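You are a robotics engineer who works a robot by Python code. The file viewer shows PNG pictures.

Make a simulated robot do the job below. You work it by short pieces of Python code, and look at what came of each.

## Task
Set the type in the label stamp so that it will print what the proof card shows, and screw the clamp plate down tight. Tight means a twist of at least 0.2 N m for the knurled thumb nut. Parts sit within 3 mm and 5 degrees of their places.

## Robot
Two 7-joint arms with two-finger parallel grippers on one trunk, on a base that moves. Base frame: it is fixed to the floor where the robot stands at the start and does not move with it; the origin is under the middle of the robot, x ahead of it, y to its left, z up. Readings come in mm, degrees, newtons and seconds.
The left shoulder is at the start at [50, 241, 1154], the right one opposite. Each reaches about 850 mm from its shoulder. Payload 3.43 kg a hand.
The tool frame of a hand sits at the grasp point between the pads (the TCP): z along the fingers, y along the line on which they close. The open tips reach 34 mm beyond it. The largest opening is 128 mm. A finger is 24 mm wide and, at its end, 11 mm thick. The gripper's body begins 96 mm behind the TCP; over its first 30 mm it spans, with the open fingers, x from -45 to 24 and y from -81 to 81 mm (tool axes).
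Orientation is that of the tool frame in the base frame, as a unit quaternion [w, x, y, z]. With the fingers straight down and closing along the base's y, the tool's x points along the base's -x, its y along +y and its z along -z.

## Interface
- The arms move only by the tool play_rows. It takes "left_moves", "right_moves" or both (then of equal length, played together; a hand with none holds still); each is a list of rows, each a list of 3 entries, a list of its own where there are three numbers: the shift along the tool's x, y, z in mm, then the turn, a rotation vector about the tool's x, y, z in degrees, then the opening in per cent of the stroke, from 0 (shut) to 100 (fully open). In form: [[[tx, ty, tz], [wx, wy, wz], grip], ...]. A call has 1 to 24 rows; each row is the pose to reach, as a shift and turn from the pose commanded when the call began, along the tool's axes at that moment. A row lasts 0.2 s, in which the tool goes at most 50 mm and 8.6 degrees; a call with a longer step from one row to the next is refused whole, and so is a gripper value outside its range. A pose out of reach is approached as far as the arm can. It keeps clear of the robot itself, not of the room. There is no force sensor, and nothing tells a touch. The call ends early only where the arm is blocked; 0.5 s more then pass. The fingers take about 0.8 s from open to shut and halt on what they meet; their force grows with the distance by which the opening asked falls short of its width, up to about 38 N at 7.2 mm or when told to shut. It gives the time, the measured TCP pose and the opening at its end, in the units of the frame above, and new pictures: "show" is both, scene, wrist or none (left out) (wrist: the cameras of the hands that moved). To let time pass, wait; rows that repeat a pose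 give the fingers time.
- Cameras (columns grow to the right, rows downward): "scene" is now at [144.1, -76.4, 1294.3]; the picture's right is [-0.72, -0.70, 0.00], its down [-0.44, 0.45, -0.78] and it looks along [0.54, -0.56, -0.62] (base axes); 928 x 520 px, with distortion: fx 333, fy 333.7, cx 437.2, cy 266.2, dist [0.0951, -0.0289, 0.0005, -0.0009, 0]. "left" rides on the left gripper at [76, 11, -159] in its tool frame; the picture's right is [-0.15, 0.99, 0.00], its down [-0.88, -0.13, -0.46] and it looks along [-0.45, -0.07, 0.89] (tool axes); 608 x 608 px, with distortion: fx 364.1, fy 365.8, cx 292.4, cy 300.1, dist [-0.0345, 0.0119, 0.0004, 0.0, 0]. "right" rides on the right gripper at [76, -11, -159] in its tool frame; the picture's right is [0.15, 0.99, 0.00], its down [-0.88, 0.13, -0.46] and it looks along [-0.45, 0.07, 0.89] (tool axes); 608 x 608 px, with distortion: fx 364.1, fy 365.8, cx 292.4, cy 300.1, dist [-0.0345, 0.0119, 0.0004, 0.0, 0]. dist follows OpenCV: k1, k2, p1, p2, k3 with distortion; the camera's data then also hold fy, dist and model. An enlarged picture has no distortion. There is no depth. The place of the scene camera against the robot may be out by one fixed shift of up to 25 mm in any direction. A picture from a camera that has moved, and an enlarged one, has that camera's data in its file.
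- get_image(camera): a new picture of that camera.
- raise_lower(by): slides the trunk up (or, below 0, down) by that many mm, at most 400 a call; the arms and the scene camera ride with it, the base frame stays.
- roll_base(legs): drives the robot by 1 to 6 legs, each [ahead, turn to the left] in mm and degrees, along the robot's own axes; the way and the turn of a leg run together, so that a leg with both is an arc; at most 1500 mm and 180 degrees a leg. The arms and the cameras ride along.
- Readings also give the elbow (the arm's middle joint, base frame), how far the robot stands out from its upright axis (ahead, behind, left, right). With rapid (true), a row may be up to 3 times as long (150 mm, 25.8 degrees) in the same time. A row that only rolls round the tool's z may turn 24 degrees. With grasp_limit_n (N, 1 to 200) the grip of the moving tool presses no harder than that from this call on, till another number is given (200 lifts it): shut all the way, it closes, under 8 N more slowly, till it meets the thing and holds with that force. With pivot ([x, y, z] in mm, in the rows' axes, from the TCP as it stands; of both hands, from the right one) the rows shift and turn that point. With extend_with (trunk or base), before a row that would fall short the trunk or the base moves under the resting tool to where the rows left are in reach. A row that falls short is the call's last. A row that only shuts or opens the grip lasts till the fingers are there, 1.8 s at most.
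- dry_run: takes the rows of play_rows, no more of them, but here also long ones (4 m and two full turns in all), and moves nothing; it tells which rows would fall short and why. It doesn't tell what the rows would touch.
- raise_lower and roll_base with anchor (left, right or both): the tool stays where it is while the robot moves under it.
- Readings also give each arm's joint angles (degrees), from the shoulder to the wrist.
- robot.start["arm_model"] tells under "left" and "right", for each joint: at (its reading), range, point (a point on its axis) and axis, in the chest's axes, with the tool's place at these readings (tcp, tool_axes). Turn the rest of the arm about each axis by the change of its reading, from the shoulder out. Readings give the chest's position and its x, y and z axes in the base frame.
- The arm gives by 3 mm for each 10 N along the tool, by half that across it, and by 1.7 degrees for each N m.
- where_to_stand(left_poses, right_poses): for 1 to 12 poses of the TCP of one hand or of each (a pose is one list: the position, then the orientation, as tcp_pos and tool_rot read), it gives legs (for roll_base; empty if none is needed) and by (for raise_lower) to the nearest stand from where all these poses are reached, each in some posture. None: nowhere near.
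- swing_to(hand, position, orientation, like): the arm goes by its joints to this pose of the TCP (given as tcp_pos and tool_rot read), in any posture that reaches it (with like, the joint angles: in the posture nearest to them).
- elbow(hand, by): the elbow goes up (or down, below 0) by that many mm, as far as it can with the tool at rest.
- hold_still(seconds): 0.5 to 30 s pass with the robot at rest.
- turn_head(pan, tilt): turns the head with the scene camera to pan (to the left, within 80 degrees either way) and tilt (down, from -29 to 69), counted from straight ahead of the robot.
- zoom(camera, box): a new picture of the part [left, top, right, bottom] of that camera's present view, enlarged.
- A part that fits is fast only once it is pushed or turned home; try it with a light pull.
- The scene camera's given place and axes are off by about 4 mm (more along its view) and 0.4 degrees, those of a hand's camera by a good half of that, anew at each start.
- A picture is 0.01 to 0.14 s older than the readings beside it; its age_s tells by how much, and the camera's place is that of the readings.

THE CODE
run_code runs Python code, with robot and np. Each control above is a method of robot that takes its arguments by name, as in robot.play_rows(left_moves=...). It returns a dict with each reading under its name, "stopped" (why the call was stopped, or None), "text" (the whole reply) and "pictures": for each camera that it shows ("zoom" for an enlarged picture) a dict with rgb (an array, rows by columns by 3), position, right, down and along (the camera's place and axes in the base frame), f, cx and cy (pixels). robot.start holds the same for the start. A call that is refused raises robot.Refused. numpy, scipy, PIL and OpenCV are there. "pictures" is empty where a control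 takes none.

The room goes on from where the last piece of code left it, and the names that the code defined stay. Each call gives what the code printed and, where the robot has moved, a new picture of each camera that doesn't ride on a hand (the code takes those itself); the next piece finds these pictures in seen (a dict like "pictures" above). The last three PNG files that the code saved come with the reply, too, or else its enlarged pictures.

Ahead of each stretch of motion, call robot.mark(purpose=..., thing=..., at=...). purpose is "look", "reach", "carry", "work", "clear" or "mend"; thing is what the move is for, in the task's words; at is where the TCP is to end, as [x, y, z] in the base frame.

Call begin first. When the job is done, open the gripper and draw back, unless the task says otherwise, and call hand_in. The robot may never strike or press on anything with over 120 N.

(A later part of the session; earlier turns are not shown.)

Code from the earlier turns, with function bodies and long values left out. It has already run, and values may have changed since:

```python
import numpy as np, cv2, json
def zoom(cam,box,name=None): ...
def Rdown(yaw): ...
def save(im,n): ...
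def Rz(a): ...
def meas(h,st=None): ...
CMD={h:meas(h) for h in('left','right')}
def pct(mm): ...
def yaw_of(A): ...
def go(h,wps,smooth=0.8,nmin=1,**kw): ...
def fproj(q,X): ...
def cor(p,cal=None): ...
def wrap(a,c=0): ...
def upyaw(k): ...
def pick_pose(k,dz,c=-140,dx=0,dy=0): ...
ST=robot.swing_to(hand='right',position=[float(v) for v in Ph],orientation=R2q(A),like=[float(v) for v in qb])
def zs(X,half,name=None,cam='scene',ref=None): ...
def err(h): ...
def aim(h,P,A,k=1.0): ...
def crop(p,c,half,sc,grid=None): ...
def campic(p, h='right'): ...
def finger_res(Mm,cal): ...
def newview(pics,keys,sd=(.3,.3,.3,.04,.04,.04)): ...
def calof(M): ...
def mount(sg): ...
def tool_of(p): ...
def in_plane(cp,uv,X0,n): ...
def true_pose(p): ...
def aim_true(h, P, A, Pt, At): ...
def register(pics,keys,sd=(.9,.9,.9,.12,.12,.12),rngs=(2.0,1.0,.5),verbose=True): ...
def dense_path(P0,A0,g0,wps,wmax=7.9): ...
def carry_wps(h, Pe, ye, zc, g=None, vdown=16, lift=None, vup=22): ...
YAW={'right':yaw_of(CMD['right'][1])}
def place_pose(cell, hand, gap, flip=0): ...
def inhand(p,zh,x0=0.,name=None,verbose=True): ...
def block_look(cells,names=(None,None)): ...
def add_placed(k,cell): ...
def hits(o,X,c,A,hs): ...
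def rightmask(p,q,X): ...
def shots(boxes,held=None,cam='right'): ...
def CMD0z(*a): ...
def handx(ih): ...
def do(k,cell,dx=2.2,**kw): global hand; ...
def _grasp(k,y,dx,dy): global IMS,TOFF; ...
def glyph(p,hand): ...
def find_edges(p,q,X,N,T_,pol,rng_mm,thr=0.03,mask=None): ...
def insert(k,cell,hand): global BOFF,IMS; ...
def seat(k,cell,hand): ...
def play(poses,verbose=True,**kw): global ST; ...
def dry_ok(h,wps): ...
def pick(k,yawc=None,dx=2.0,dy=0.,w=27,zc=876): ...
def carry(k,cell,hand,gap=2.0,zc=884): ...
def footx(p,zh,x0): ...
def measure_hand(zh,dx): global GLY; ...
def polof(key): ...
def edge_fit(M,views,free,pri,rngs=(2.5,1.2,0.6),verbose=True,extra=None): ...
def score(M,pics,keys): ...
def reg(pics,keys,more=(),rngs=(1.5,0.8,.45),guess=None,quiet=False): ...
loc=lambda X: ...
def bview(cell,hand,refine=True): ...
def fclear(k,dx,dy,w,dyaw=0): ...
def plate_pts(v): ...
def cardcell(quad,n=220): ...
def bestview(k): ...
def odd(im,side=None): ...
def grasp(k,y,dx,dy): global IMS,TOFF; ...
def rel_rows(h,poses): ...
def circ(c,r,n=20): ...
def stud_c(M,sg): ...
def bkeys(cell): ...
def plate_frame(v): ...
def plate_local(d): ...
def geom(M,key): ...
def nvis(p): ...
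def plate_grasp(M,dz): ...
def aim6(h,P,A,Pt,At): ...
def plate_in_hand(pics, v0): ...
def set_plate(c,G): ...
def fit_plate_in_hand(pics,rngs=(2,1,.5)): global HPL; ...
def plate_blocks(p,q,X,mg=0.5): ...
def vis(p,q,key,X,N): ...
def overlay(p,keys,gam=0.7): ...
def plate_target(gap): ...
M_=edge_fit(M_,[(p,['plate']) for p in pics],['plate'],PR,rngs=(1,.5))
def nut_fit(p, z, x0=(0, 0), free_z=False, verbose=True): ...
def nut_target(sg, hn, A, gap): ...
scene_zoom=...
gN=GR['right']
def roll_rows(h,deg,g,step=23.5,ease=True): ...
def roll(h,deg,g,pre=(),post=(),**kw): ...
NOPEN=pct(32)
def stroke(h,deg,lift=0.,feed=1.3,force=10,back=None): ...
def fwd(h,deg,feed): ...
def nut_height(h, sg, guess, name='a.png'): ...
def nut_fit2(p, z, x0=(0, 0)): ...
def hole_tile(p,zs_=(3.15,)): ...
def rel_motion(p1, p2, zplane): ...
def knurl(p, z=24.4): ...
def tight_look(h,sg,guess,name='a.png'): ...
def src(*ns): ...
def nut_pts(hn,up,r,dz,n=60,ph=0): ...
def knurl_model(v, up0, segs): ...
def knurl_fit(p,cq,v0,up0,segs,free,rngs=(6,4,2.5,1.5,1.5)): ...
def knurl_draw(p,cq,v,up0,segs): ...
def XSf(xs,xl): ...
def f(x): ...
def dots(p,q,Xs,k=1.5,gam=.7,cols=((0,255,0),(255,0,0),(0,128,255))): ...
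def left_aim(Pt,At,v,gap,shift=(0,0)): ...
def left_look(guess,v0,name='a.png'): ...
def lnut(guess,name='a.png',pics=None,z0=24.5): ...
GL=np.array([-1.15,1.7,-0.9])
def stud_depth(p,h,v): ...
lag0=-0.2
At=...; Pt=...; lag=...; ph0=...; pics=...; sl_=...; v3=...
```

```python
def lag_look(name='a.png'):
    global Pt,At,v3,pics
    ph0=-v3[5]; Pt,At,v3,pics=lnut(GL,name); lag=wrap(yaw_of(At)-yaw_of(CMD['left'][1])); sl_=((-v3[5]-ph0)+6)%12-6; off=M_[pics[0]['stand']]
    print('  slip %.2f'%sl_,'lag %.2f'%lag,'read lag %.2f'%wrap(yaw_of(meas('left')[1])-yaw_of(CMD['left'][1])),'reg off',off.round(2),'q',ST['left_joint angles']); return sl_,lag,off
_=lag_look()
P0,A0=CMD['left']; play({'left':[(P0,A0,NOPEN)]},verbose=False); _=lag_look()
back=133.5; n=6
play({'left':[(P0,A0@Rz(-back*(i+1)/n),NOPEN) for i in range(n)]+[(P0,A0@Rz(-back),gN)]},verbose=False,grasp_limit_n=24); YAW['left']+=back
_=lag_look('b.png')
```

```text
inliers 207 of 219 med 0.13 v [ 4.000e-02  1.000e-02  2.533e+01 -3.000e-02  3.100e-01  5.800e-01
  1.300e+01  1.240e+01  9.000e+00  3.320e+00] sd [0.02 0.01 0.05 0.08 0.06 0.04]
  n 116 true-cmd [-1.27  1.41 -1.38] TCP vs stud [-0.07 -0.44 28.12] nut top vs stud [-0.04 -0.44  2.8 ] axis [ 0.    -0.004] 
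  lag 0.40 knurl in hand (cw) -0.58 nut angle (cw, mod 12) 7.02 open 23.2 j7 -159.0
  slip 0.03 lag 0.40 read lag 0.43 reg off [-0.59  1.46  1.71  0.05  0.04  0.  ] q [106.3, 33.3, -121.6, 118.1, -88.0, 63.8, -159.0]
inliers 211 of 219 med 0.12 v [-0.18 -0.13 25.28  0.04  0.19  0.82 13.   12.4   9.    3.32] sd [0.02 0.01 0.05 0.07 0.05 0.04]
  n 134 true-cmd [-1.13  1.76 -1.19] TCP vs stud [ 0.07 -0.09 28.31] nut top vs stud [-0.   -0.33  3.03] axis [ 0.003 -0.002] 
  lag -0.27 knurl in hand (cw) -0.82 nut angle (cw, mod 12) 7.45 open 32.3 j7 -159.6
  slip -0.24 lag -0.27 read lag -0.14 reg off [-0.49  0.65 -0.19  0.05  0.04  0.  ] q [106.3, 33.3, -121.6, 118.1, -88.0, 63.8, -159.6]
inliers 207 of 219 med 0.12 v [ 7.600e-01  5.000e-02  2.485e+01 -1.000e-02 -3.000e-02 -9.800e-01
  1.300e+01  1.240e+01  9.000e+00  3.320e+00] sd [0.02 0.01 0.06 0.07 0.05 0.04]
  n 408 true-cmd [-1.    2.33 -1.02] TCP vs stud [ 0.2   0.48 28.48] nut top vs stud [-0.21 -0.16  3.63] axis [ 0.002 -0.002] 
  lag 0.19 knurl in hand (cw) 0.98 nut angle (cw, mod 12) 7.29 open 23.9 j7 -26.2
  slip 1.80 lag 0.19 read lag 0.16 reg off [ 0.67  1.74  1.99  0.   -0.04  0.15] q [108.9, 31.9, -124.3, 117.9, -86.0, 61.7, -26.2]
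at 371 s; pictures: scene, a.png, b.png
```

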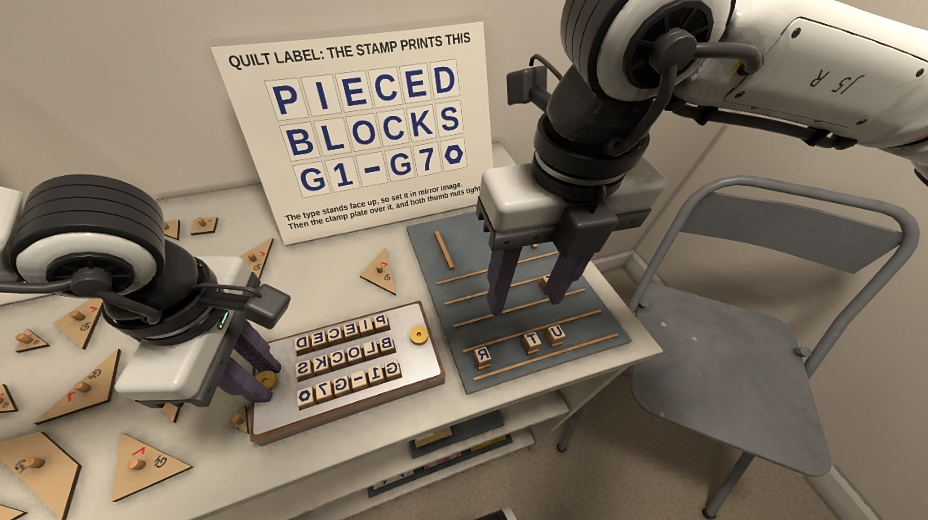

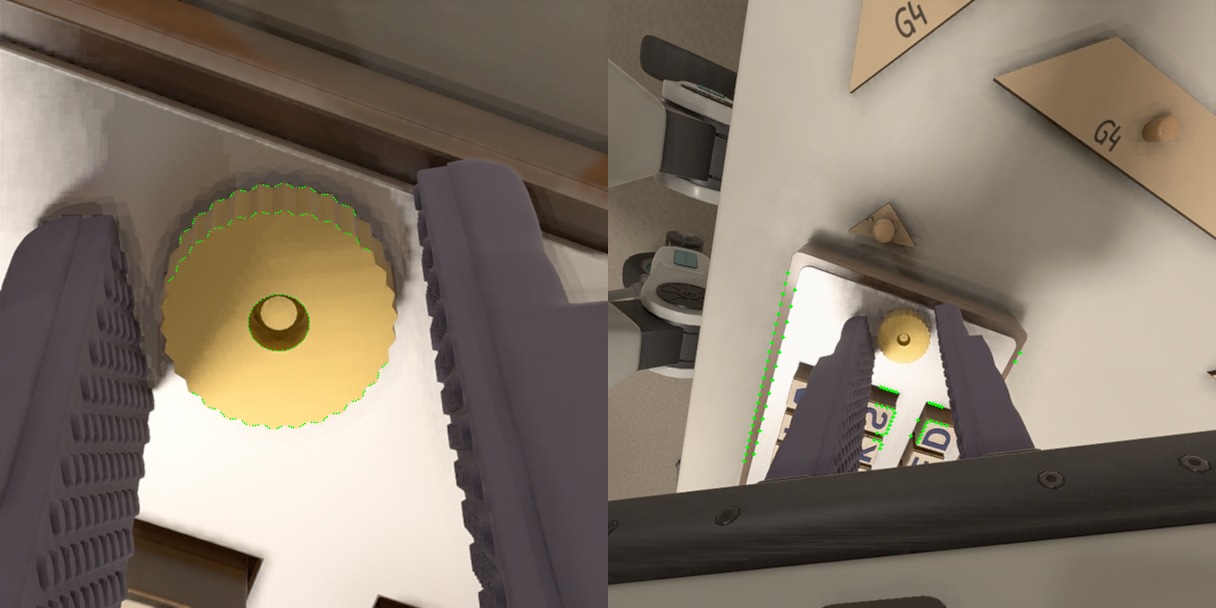

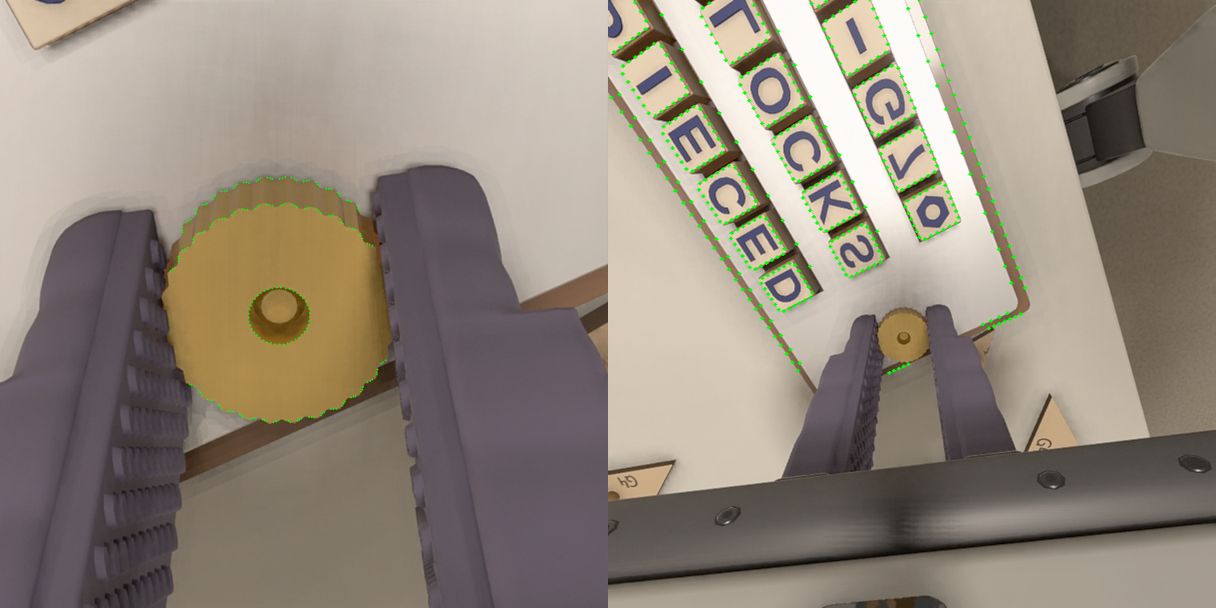

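```python
r=roll('left',16,gN,grasp_limit_n=24); _=lag_look(); save(stud_depth(pics[0],'left',v3),'b.png')
```

```text
inliers 201 of 219 med 0.12 v [ 1.05  0.04 25.   -0.22 -0.08  2.4  13.   12.4   9.    3.32] sd [0.02 0.01 0.05 0.08 0.05 0.04]
  n 405 true-cmd [-0.57  2.42 -1.  ] TCP vs stud [ 0.63  0.57 28.5 ] nut top vs stud [-0.14 -0.14  3.5 ] axis [ 0.005 -0.006] 
  lag 0.45 knurl in hand (cw) -2.40 nut angle (cw, mod 12) 7.65 open 24.7 j7 -42.0
  slip -3.38 lag 0.45 read lag 0.30 reg off [-0.22  1.79  0.13  0.06  0.12  0.19] q [108.2, 32.4, -123.6, 117.9, -86.5, 62.4, -42.0]
left depth 2.84 r 2.00 s 0.40
at 371 s; pictures: scene, a.png, b.png
```

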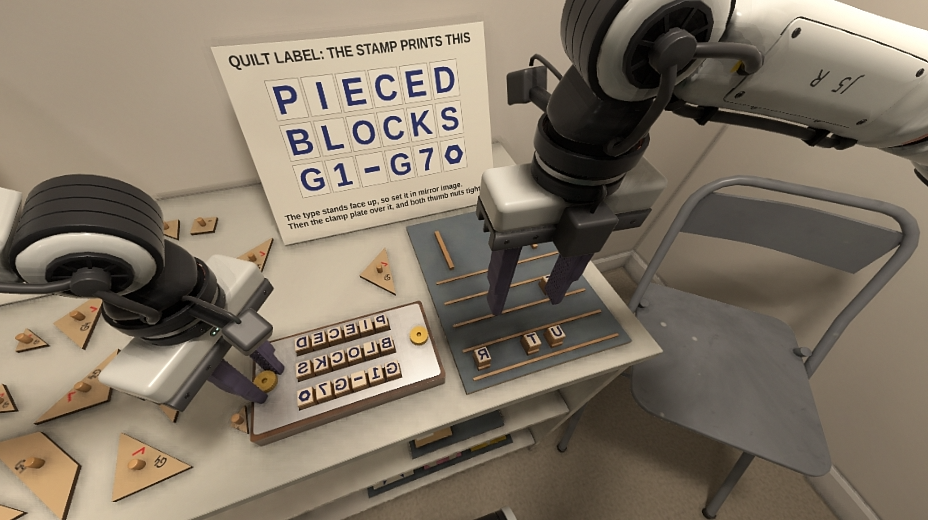

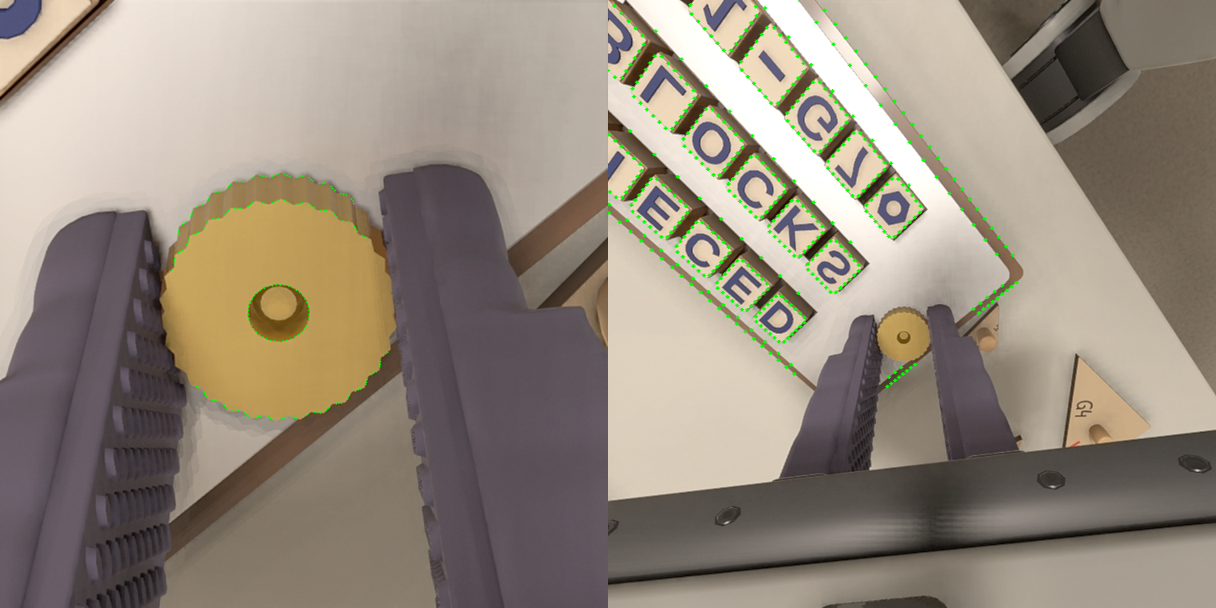

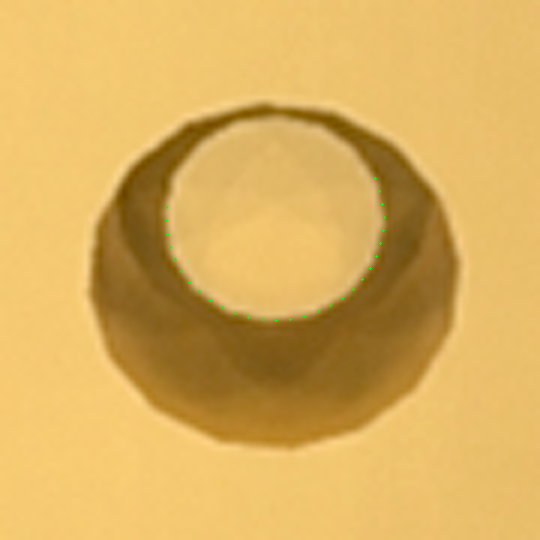

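```python
robot.mark(purpose='clear',thing='knurled thumb nut (left stud)',at=[570,-170,950])
P0,A0=CMD['left']; play({'left':[(P0,A0,NOPEN)]},verbose=False); _=lag_look()
```

```text
inliers 198 of 219 med 0.12 v [-1.500e-01  3.200e-01  2.503e+01 -2.600e-01 -2.000e-02  2.490e+00
  1.300e+01  1.240e+01  9.000e+00  3.320e+00] sd [0.02 0.01 0.06 0.08 0.05 0.04]
  n 412 true-cmd [-1.11  1.33 -1.07] TCP vs stud [ 0.09 -0.52 28.43] nut top vs stud [-0.12 -0.14  3.4 ] axis [ 0.006 -0.006] 
  lag 0.26 knurl in hand (cw) -2.49 nut angle (cw, mod 12) 7.75 open 31.8 j7 -41.9
  slip -0.09 lag 0.26 read lag 0.19 reg off [0.22 1.91 0.85 0.07 0.09 0.21] q [108.2, 32.1, -123.5, 117.9, -86.5, 62.4, -41.9]
at 372 s; pictures: scene, a.png
```

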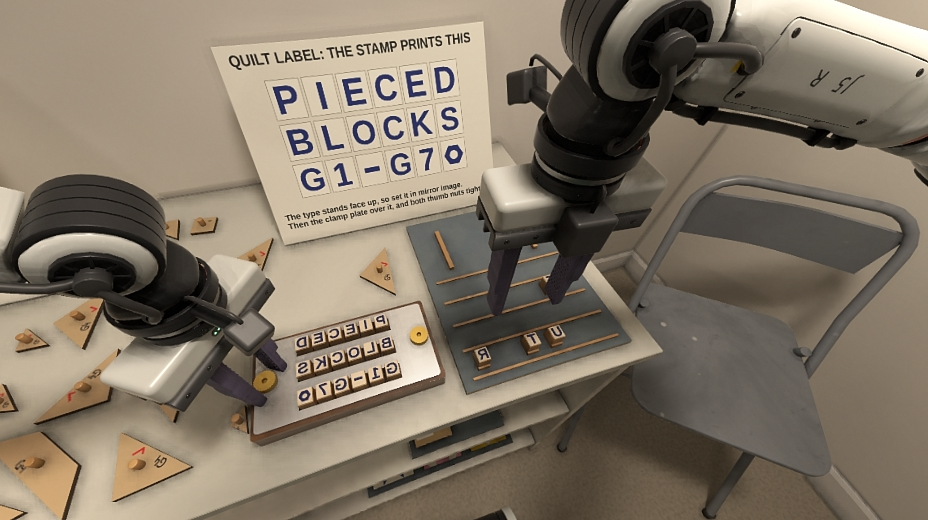

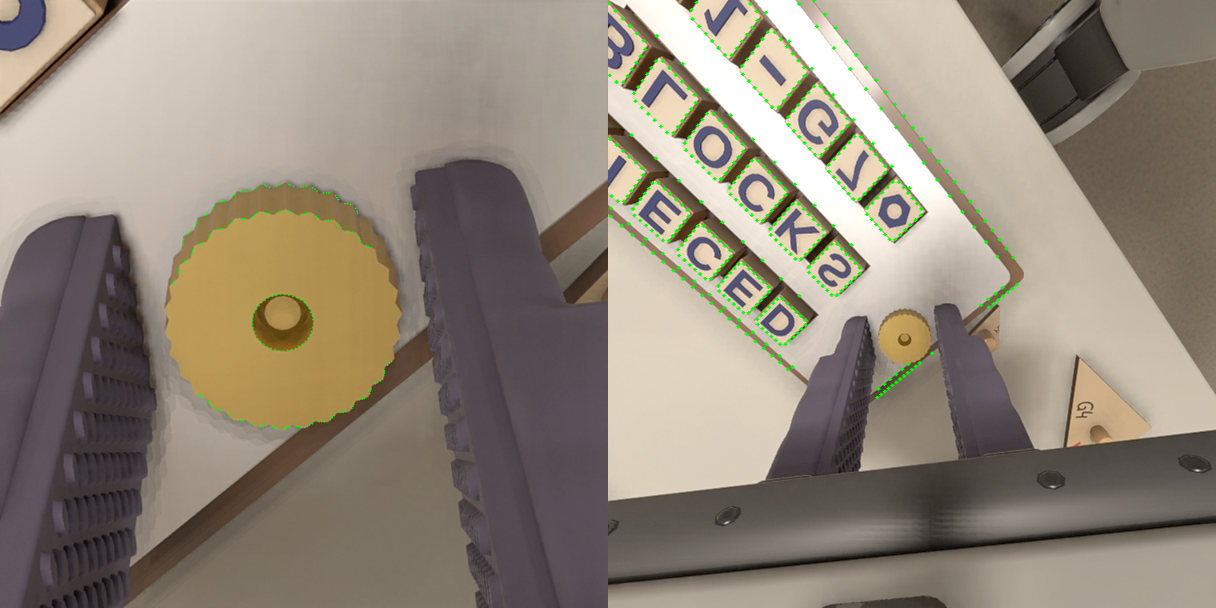

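```python
robot.mark(purpose='work',thing='knurled thumb nut (left stud): tighten',at=[597,-316,847])
P0,A0=CMD['left']; back=19.
play({'left':[(P0,A0@Rz(-back),NOPEN),(P0,A0@Rz(-back),0)]},verbose=False,grasp_limit_n=200); YAW['left']+=back
_=lag_look('b.png')
if ST['left_opening']<23.7:
    P0,A0=CMD['left']; play({'left':[(P0,A0@Rz(a),0) for a in (7,14,20)]},verbose=False); YAW['left']-=20; _=lag_look()
```

```text
inliers 207 of 219 med 0.13 v [ 0.2   0.05 25.03  0.08  0.05 -4.36 13.   12.4   9.    3.32] sd [0.02 0.01 0.06 0.07 0.05 0.04]
  n 406 true-cmd [-1.27  1.87 -0.78] TCP vs stud [-7.000e-02  2.000e-02  2.872e+01] nut top vs stud [-0.22 -0.1   3.68] axis [ 0.    -0.001] 
  lag 0.07 knurl in hand (cw) 4.36 nut angle (cw, mod 12) 7.79 open 23.2 j7 -23.2
  slip -5.15 lag 0.07 read lag -0.10 reg off [ 0.41  2.3   0.66  0.02 -0.04  0.18] q [108.9, 31.7, -124.4, 117.8, -86.1, 61.6, -23.2]
inliers 198 of 219 med 0.12 v [ 2.800e-01  2.000e-02  2.509e+01 -4.600e-01 -5.000e-02 -3.130e+00
  1.300e+01  1.240e+01  9.000e+00  3.320e+00] sd [0.02 0.01 0.06 0.07 0.05 0.04]
  n 412 true-cmd [-1.18  1.91 -0.94] TCP vs stud [2.000e-02 6.000e-02 2.856e+01] nut top vs stud [-0.14 -0.13  3.47] axis [ 0.004 -0.006] 
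  lag 0.78 knurl in hand (cw) 3.13 nut angle (cw, mod 12) 1.85 open 23.2 j7 -42.3
  slip -1.23 lag 0.78 read lag 0.53 reg off [0.01 1.16 0.98 0.04 0.12 0.22] q [108.2, 32.3, -123.6, 118.2, -87.0, 62.2, -42.3]
at 374 s; pictures: scene, b.png, a.png
```

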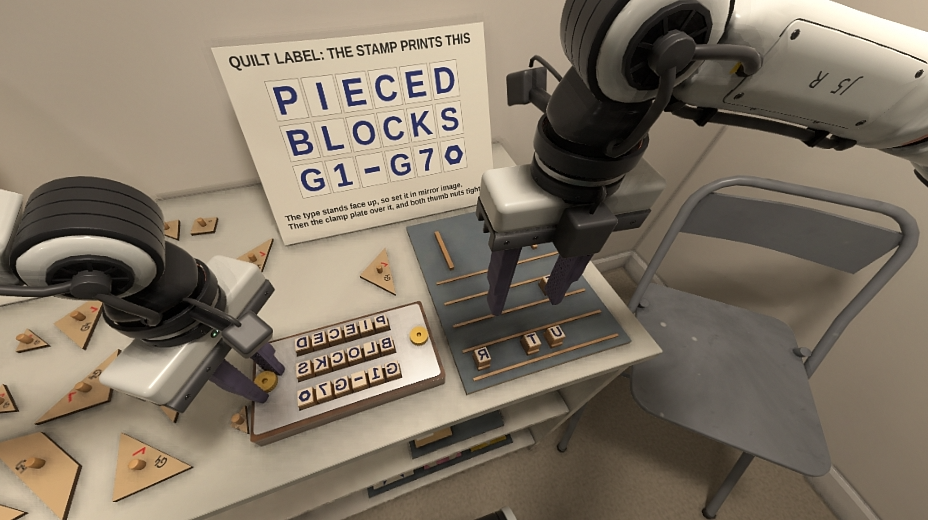

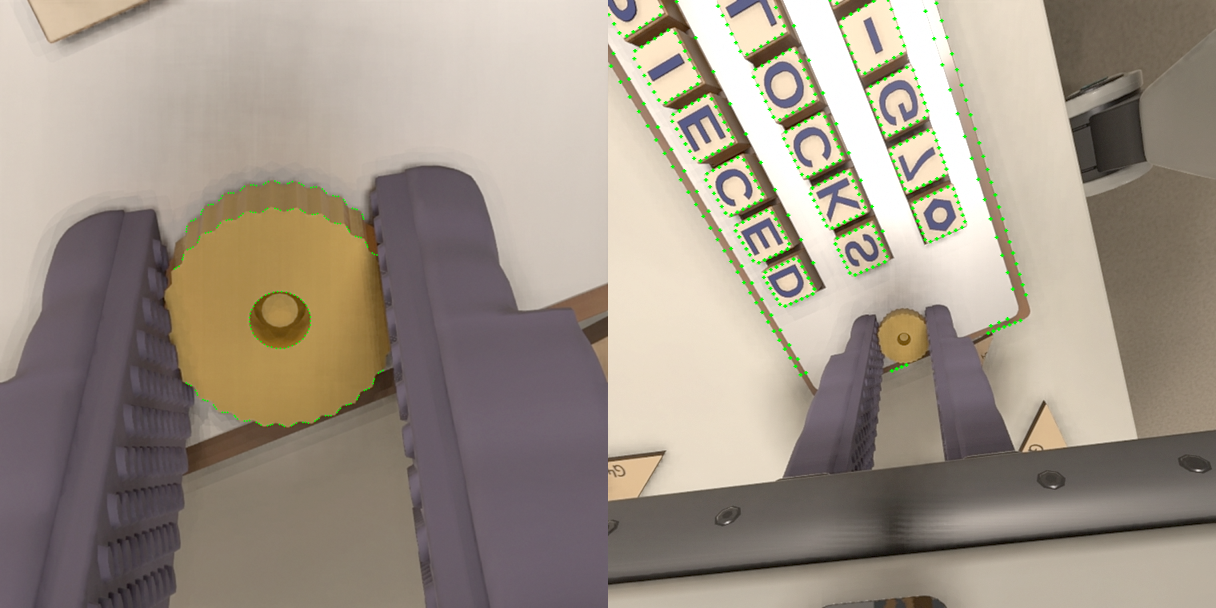

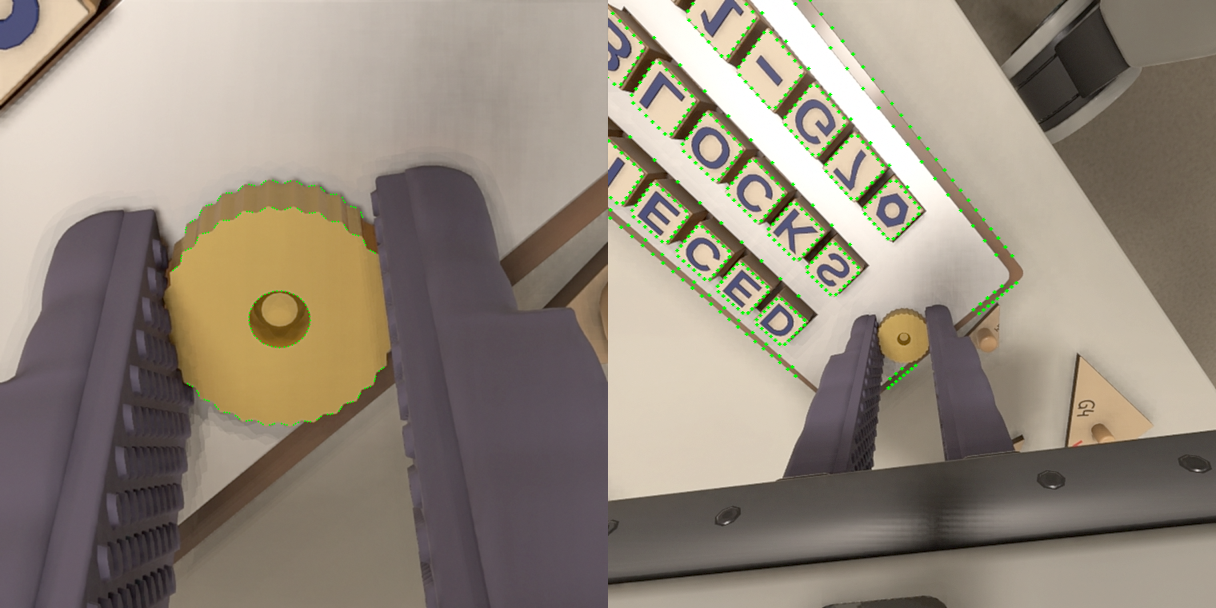

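```python
robot.mark(purpose='clear',thing='knurled thumb nut (left stud)',at=[560,-130,950])
P0,A0=CMD['left']; play({'left':[(P0,A0,NOPEN)]},verbose=False); _=lag_look('b.png')
wl=[(P0+[0,0,42],A0,NOPEN,22),(np.array([586,-255,925.]),A0,pct(45)),(np.array([570,-130,950.]),A0,pct(60))]
if dry_ok('left',wl): go('left',wl)
SR=stud_c(M_,-1); GRt=np.array([-0.2,1.4,0.5]); yR=-192+17.0
Pg=np.array([SR[0],SR[1],847.6])-GRt
wr=[(np.array([562,-545,915.]),Rdown(yR),pct(36)),(Pg+[0,0,32],Rdown(yR),pct(34)),(Pg,Rdown(yR),pct(34),14)]
if dry_ok('right',wr):
    robot.mark(purpose='reach',thing='knurled thumb nut (right stud)',at=[float(v) for v in Pg.round(0)])
    go('right',wr); YAW['right']=yR
    pr=tight_look('right',-1,GRt); Ptr,Atr=true_pose(pr[0]); print((Ptr-SR).round(2))
```

```text
inliers 199 of 219 med 0.12 v [ 2.800e-01 -6.000e-02  2.509e+01 -4.900e-01 -1.000e-02 -2.780e+00
  1.300e+01  1.240e+01  9.000e+00  3.320e+00] sd [0.02 0.01 0.06 0.07 0.06 0.04]
  n 413 true-cmd [-1.16  1.94 -0.99] TCP vs stud [ 0.04  0.09 28.51] nut top vs stud [-0.1  -0.14  3.41] axis [ 0.006 -0.006] 
  lag 0.08 knurl in hand (cw) 2.78 nut angle (cw, mod 12) 2.20 open 32.2 j7 -42.9
  slip -0.35 lag 0.08 read lag 0.02 reg off [ 0.5   2.26 -0.22  0.07  0.1   0.28] q [108.1, 32.3, -123.6, 118.1, -87.0, 62.3, -42.9]
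left t 376.9 P [ 569.5 -129.1  948.5] dP [-0.5  0.9 -1.5] dR [-0.31 -0.14 -0.19] yaw 48.3 open 60.4 q [127.7, 78.1, -122.2, 132.4, -81.5, 88.4, -71.5] cz 1149.0
right t 378.8 P [ 575.3 -515.4  847. ] dP [ 0.9  1.3 -0.1] dR [-0.12  0.11  0.04] yaw -175.0 open 33.6 q [72.7, 26.3, -83.4, 110.7, -104.9, 94.3, 69.9] cz 1149.0
  n 496 true-cmd [-0.69  2.03 -0.11] z 846.99 hand yaw -174.89 lag 0.11 read lag 0.04 knurl in hand 2.29 nut angle (cw, mod 12) 9.18 open 33.6 reg yaw off -0.00
[-0.49  0.63 27.97]
at 379 s; pictures: scene, b.png, a.png
```

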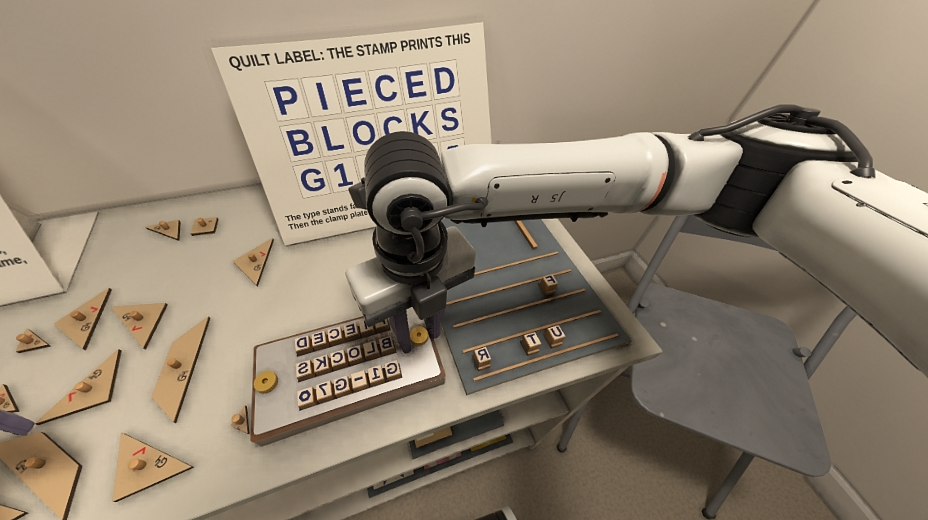

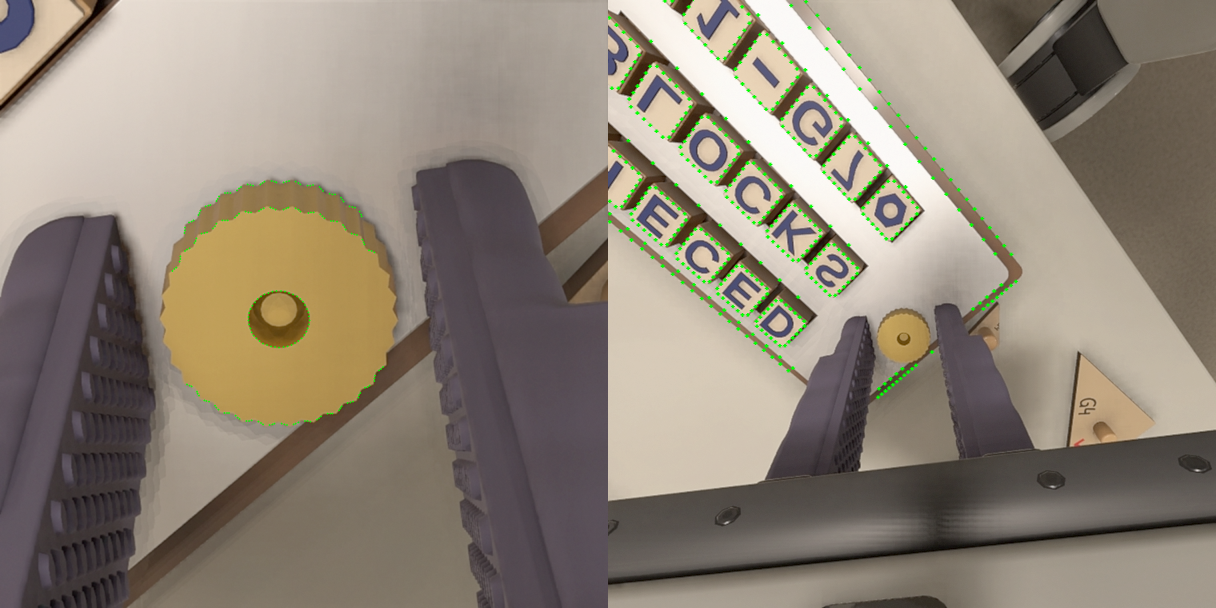

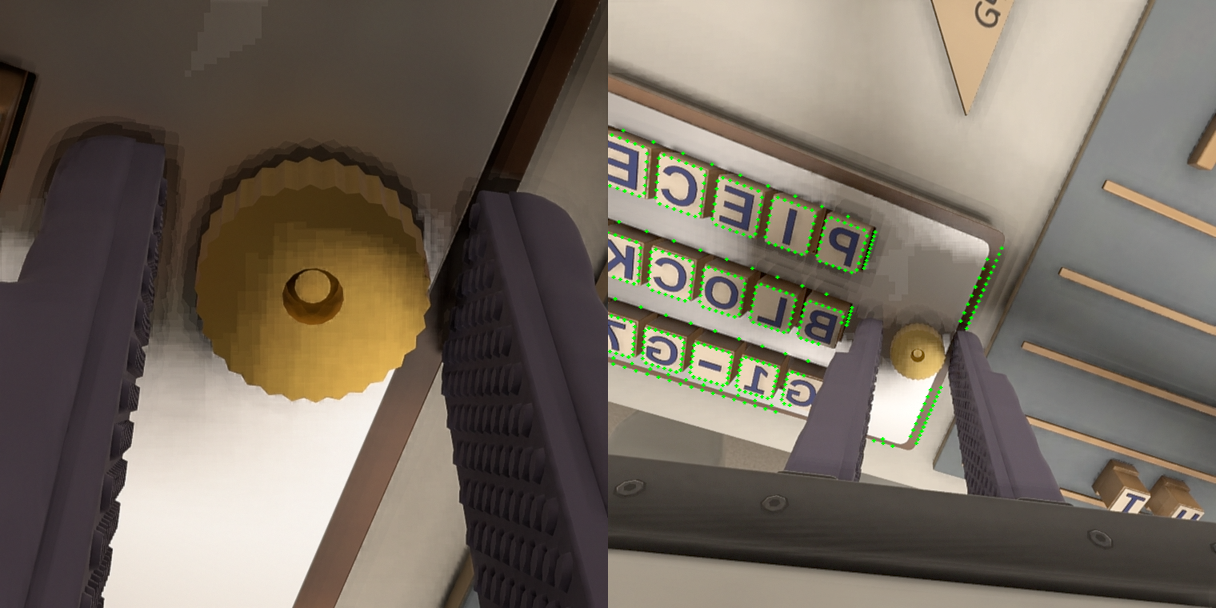

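```python
robot.mark(purpose='work',thing='knurled thumb nut (right stud): tighten',at=[574,-515,847])
P0,A0=CMD['right']; P1=P0+[0.4,-0.5,0.3]
play({'right':[(P1,A0,pct(30)),(P1,A0,0)]},verbose=False,grasp_limit_n=200); GRt=np.array([-0.5,1.8,0.])
pr=tight_look('right',-1,GRt,'b.png')
if ST['right_opening']<24.0:
    play({'right':[(P1,A0@Rz(a),0) for a in (7,14,20)]},verbose=False); YAW['right']-=20; pr=tight_look('right',-1,GRt); print(ST['right_joint angles'])
```

```text
n 490 true-cmd [-1.    2.07 -0.22] z 847.18 hand yaw -174.81 lag 0.19 read lag 0.16 knurl in hand 2.42 nut angle (cw, mod 12) 9.24 open 23.3 reg yaw off 0.01
  n 411 true-cmd [-0.96  2.1  -0.34] z 847.06 hand yaw 165.88 lag 0.88 read lag 0.64 knurl in hand 2.30 nut angle (cw, mod 12) 4.43 open 23.3 reg yaw off -0.05
[71.3, 26.3, -81.8, 110.7, -105.6, 95.5, 88.7]
at 381 s; pictures: scene, b.png, a.png
```

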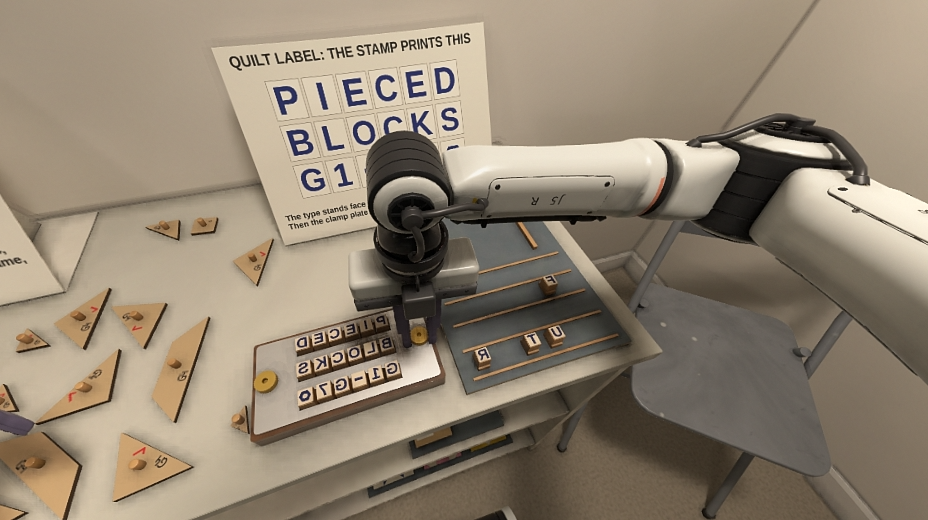

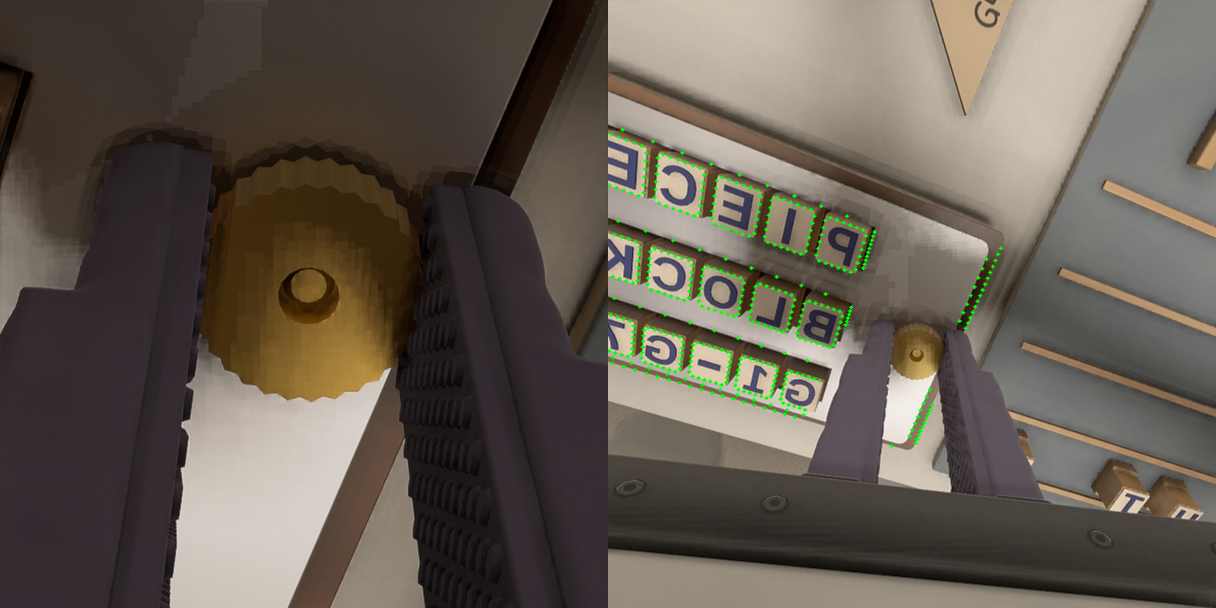

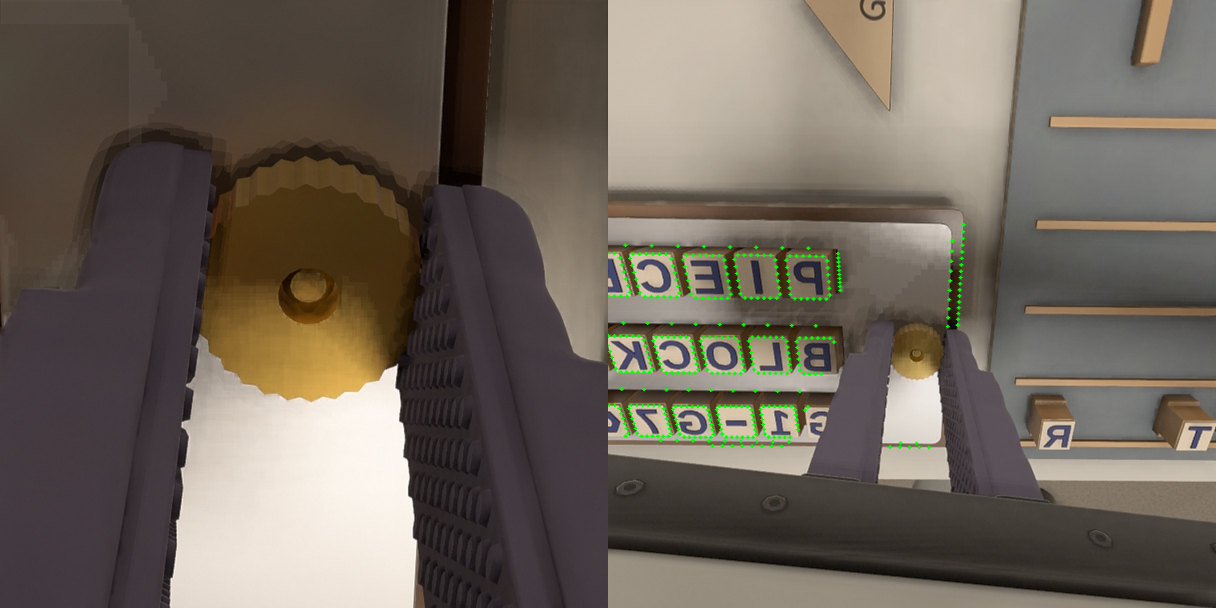

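```python
robot.mark(purpose='clear',thing='knurled thumb nut (right stud)',at=[520,-650,950])
y0=yaw_of(true_pose(pr[0])[1]); P0,A0=CMD['right']; play({'right':[(P0,A0,NOPEN)]},verbose=False)
pr=tight_look('right',-1,GRt); sb=wrap(y0-yaw_of(true_pose(pr[0])[1])); print('spring-back %.2f deg = %.2f N m'%(sb,sb/1.7),ST['right_joint angles'])
if sb>0.5:
    w=[(P0+[0,0,42],A0,NOPEN,22),(np.array([556,-565,925.]),A0,pct(45)),(np.array([520,-650,950.]),A0,pct(60))]
    if dry_ok('right',w): go('right',w)
    pf=scene_zoom(np.array([585.5,-415.6,820.]),'b.png',half=135)
```

```text
n 410 true-cmd [-0.28  0.36  0.75] z 848.15 hand yaw 165.16 lag 0.16 read lag -0.06 knurl in hand 1.88 nut angle (cw, mod 12) 4.72 open 32.1 reg yaw off 0.04
spring-back 0.72 deg = 0.42 N m [71.3, 26.5, -81.6, 110.7, -105.5, 95.7, 89.1]
right t 383.3 P [ 519.5 -650.3  949.6] dP [-0.5 -0.3 -0.4] dR [-0.14 -0.21  0.07] yaw 165.1 open 60.1 q [82.1, 54.8, -72.9, 129.1, -87.1, 101.2, 80.8] cz 1148.7
at 383 s; pictures: scene, a.png, b.png
```

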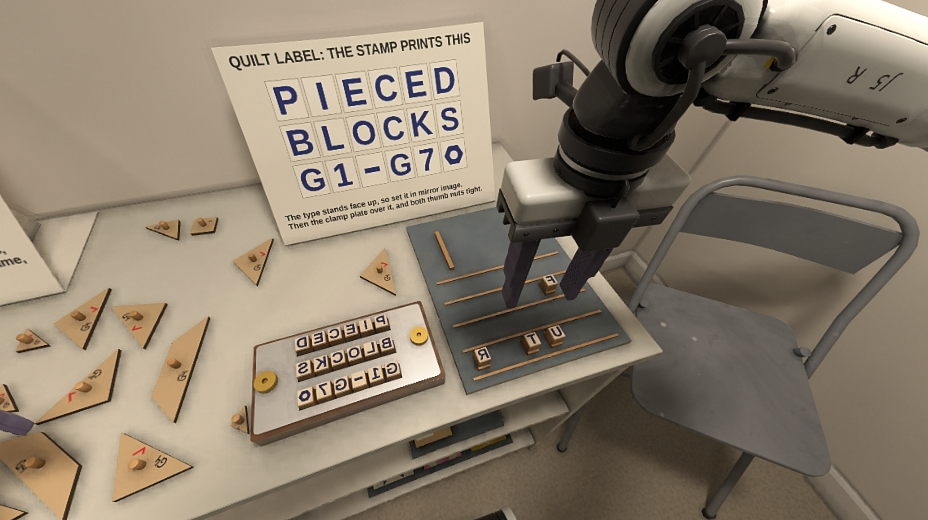

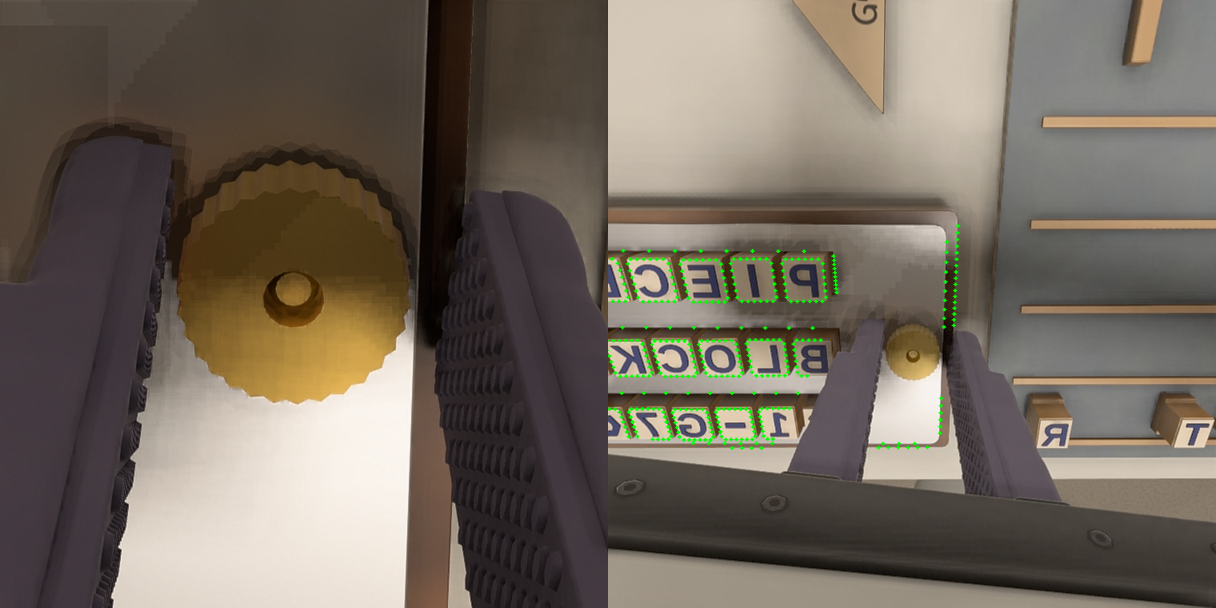

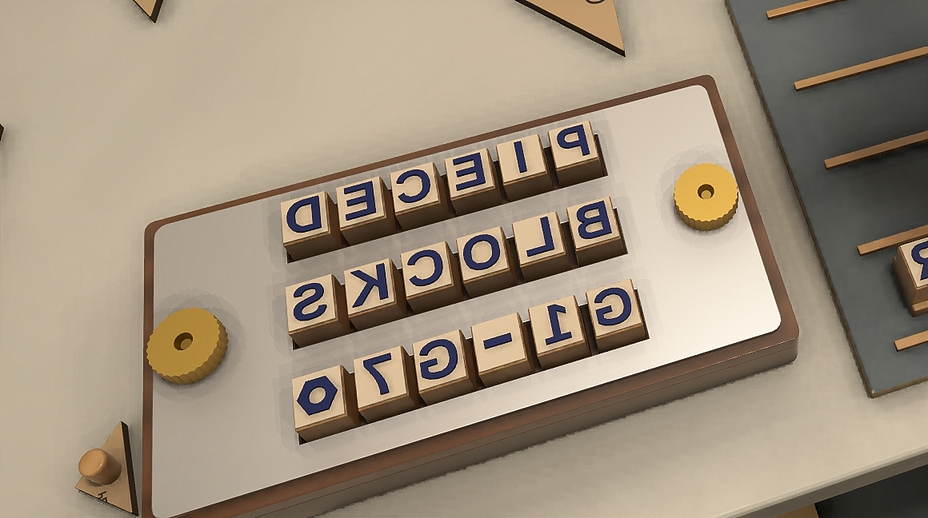

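```python
pf=scene_zoom(np.array([585.5,-415.6,828.]),None,half=110); q=cor(pf); b=M_['blk']
u,v=np.meshgrid(np.linspace(-80,80,800),np.linspace(60,-60,600))
X=np.array([b[0],b[1],b[2]+24.7])+np.stack([v,u,0*u],-1).reshape(-1,3)@Rz(b[3]).T   # picture's right is the block's left: the print
uv=fproj(q,X).reshape(600,800,2).astype(np.float32); im=cv2.remap(pf['rgb'],uv[...,0],uv[...,1],cv2.INTER_CUBIC)
pc=zoom('scene',[170,20,570,250]); c=cv2.resize(pc['rgb'],(int(600*pc['rgb'].shape[1]/pc['rgb'].shape[0]),600))
save(np.hstack([im,c]),'a.png'); print(ST['left_opening'],ST['right_opening'],ST['left_tcp_pos'],ST['right_tcp_pos'])
```

```text
60.4 60.1 [569.7, -128.9, 948.2] [519.5, -650.3, 949.6]
at 383 s; pictures: a.png
```

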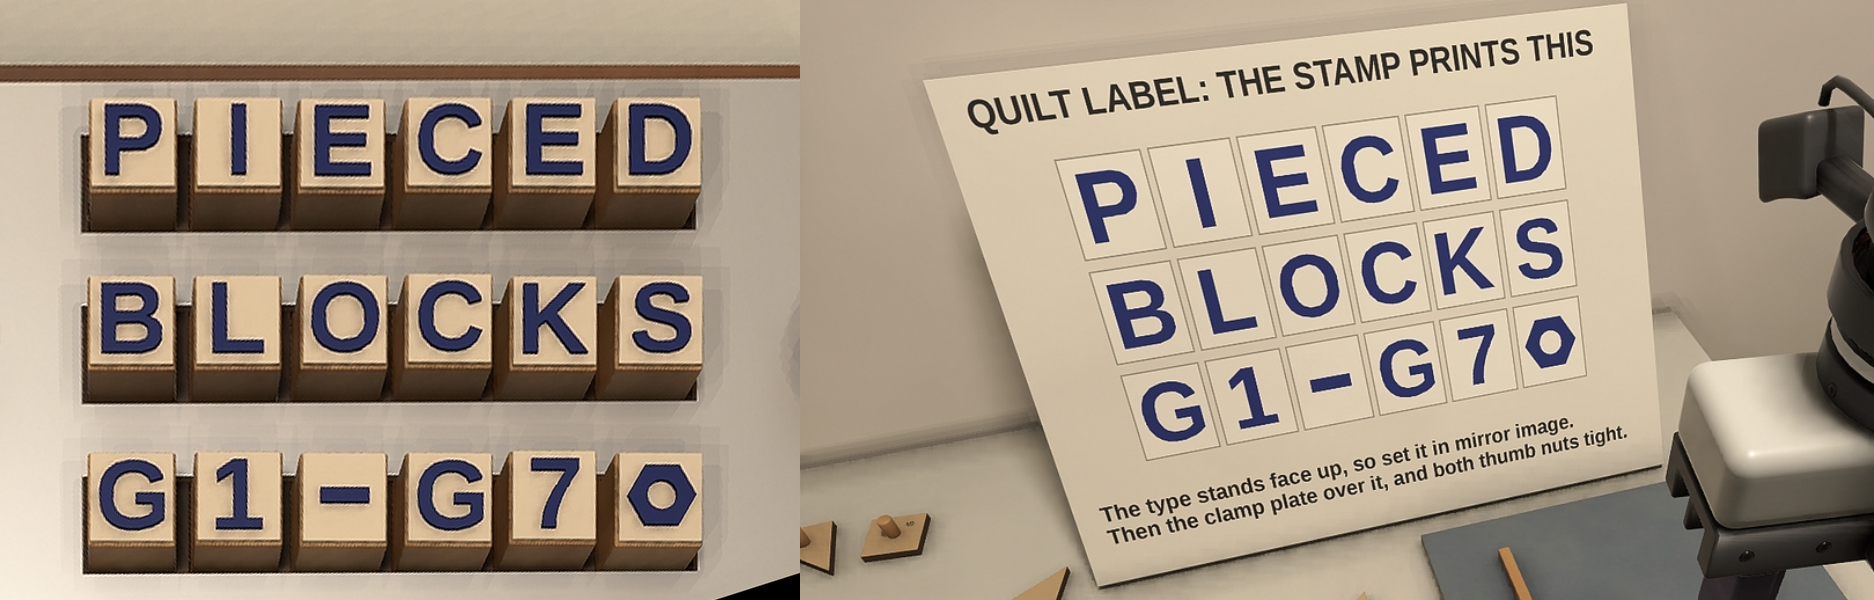

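Request:
hand_in()

```text
Handed in.
```

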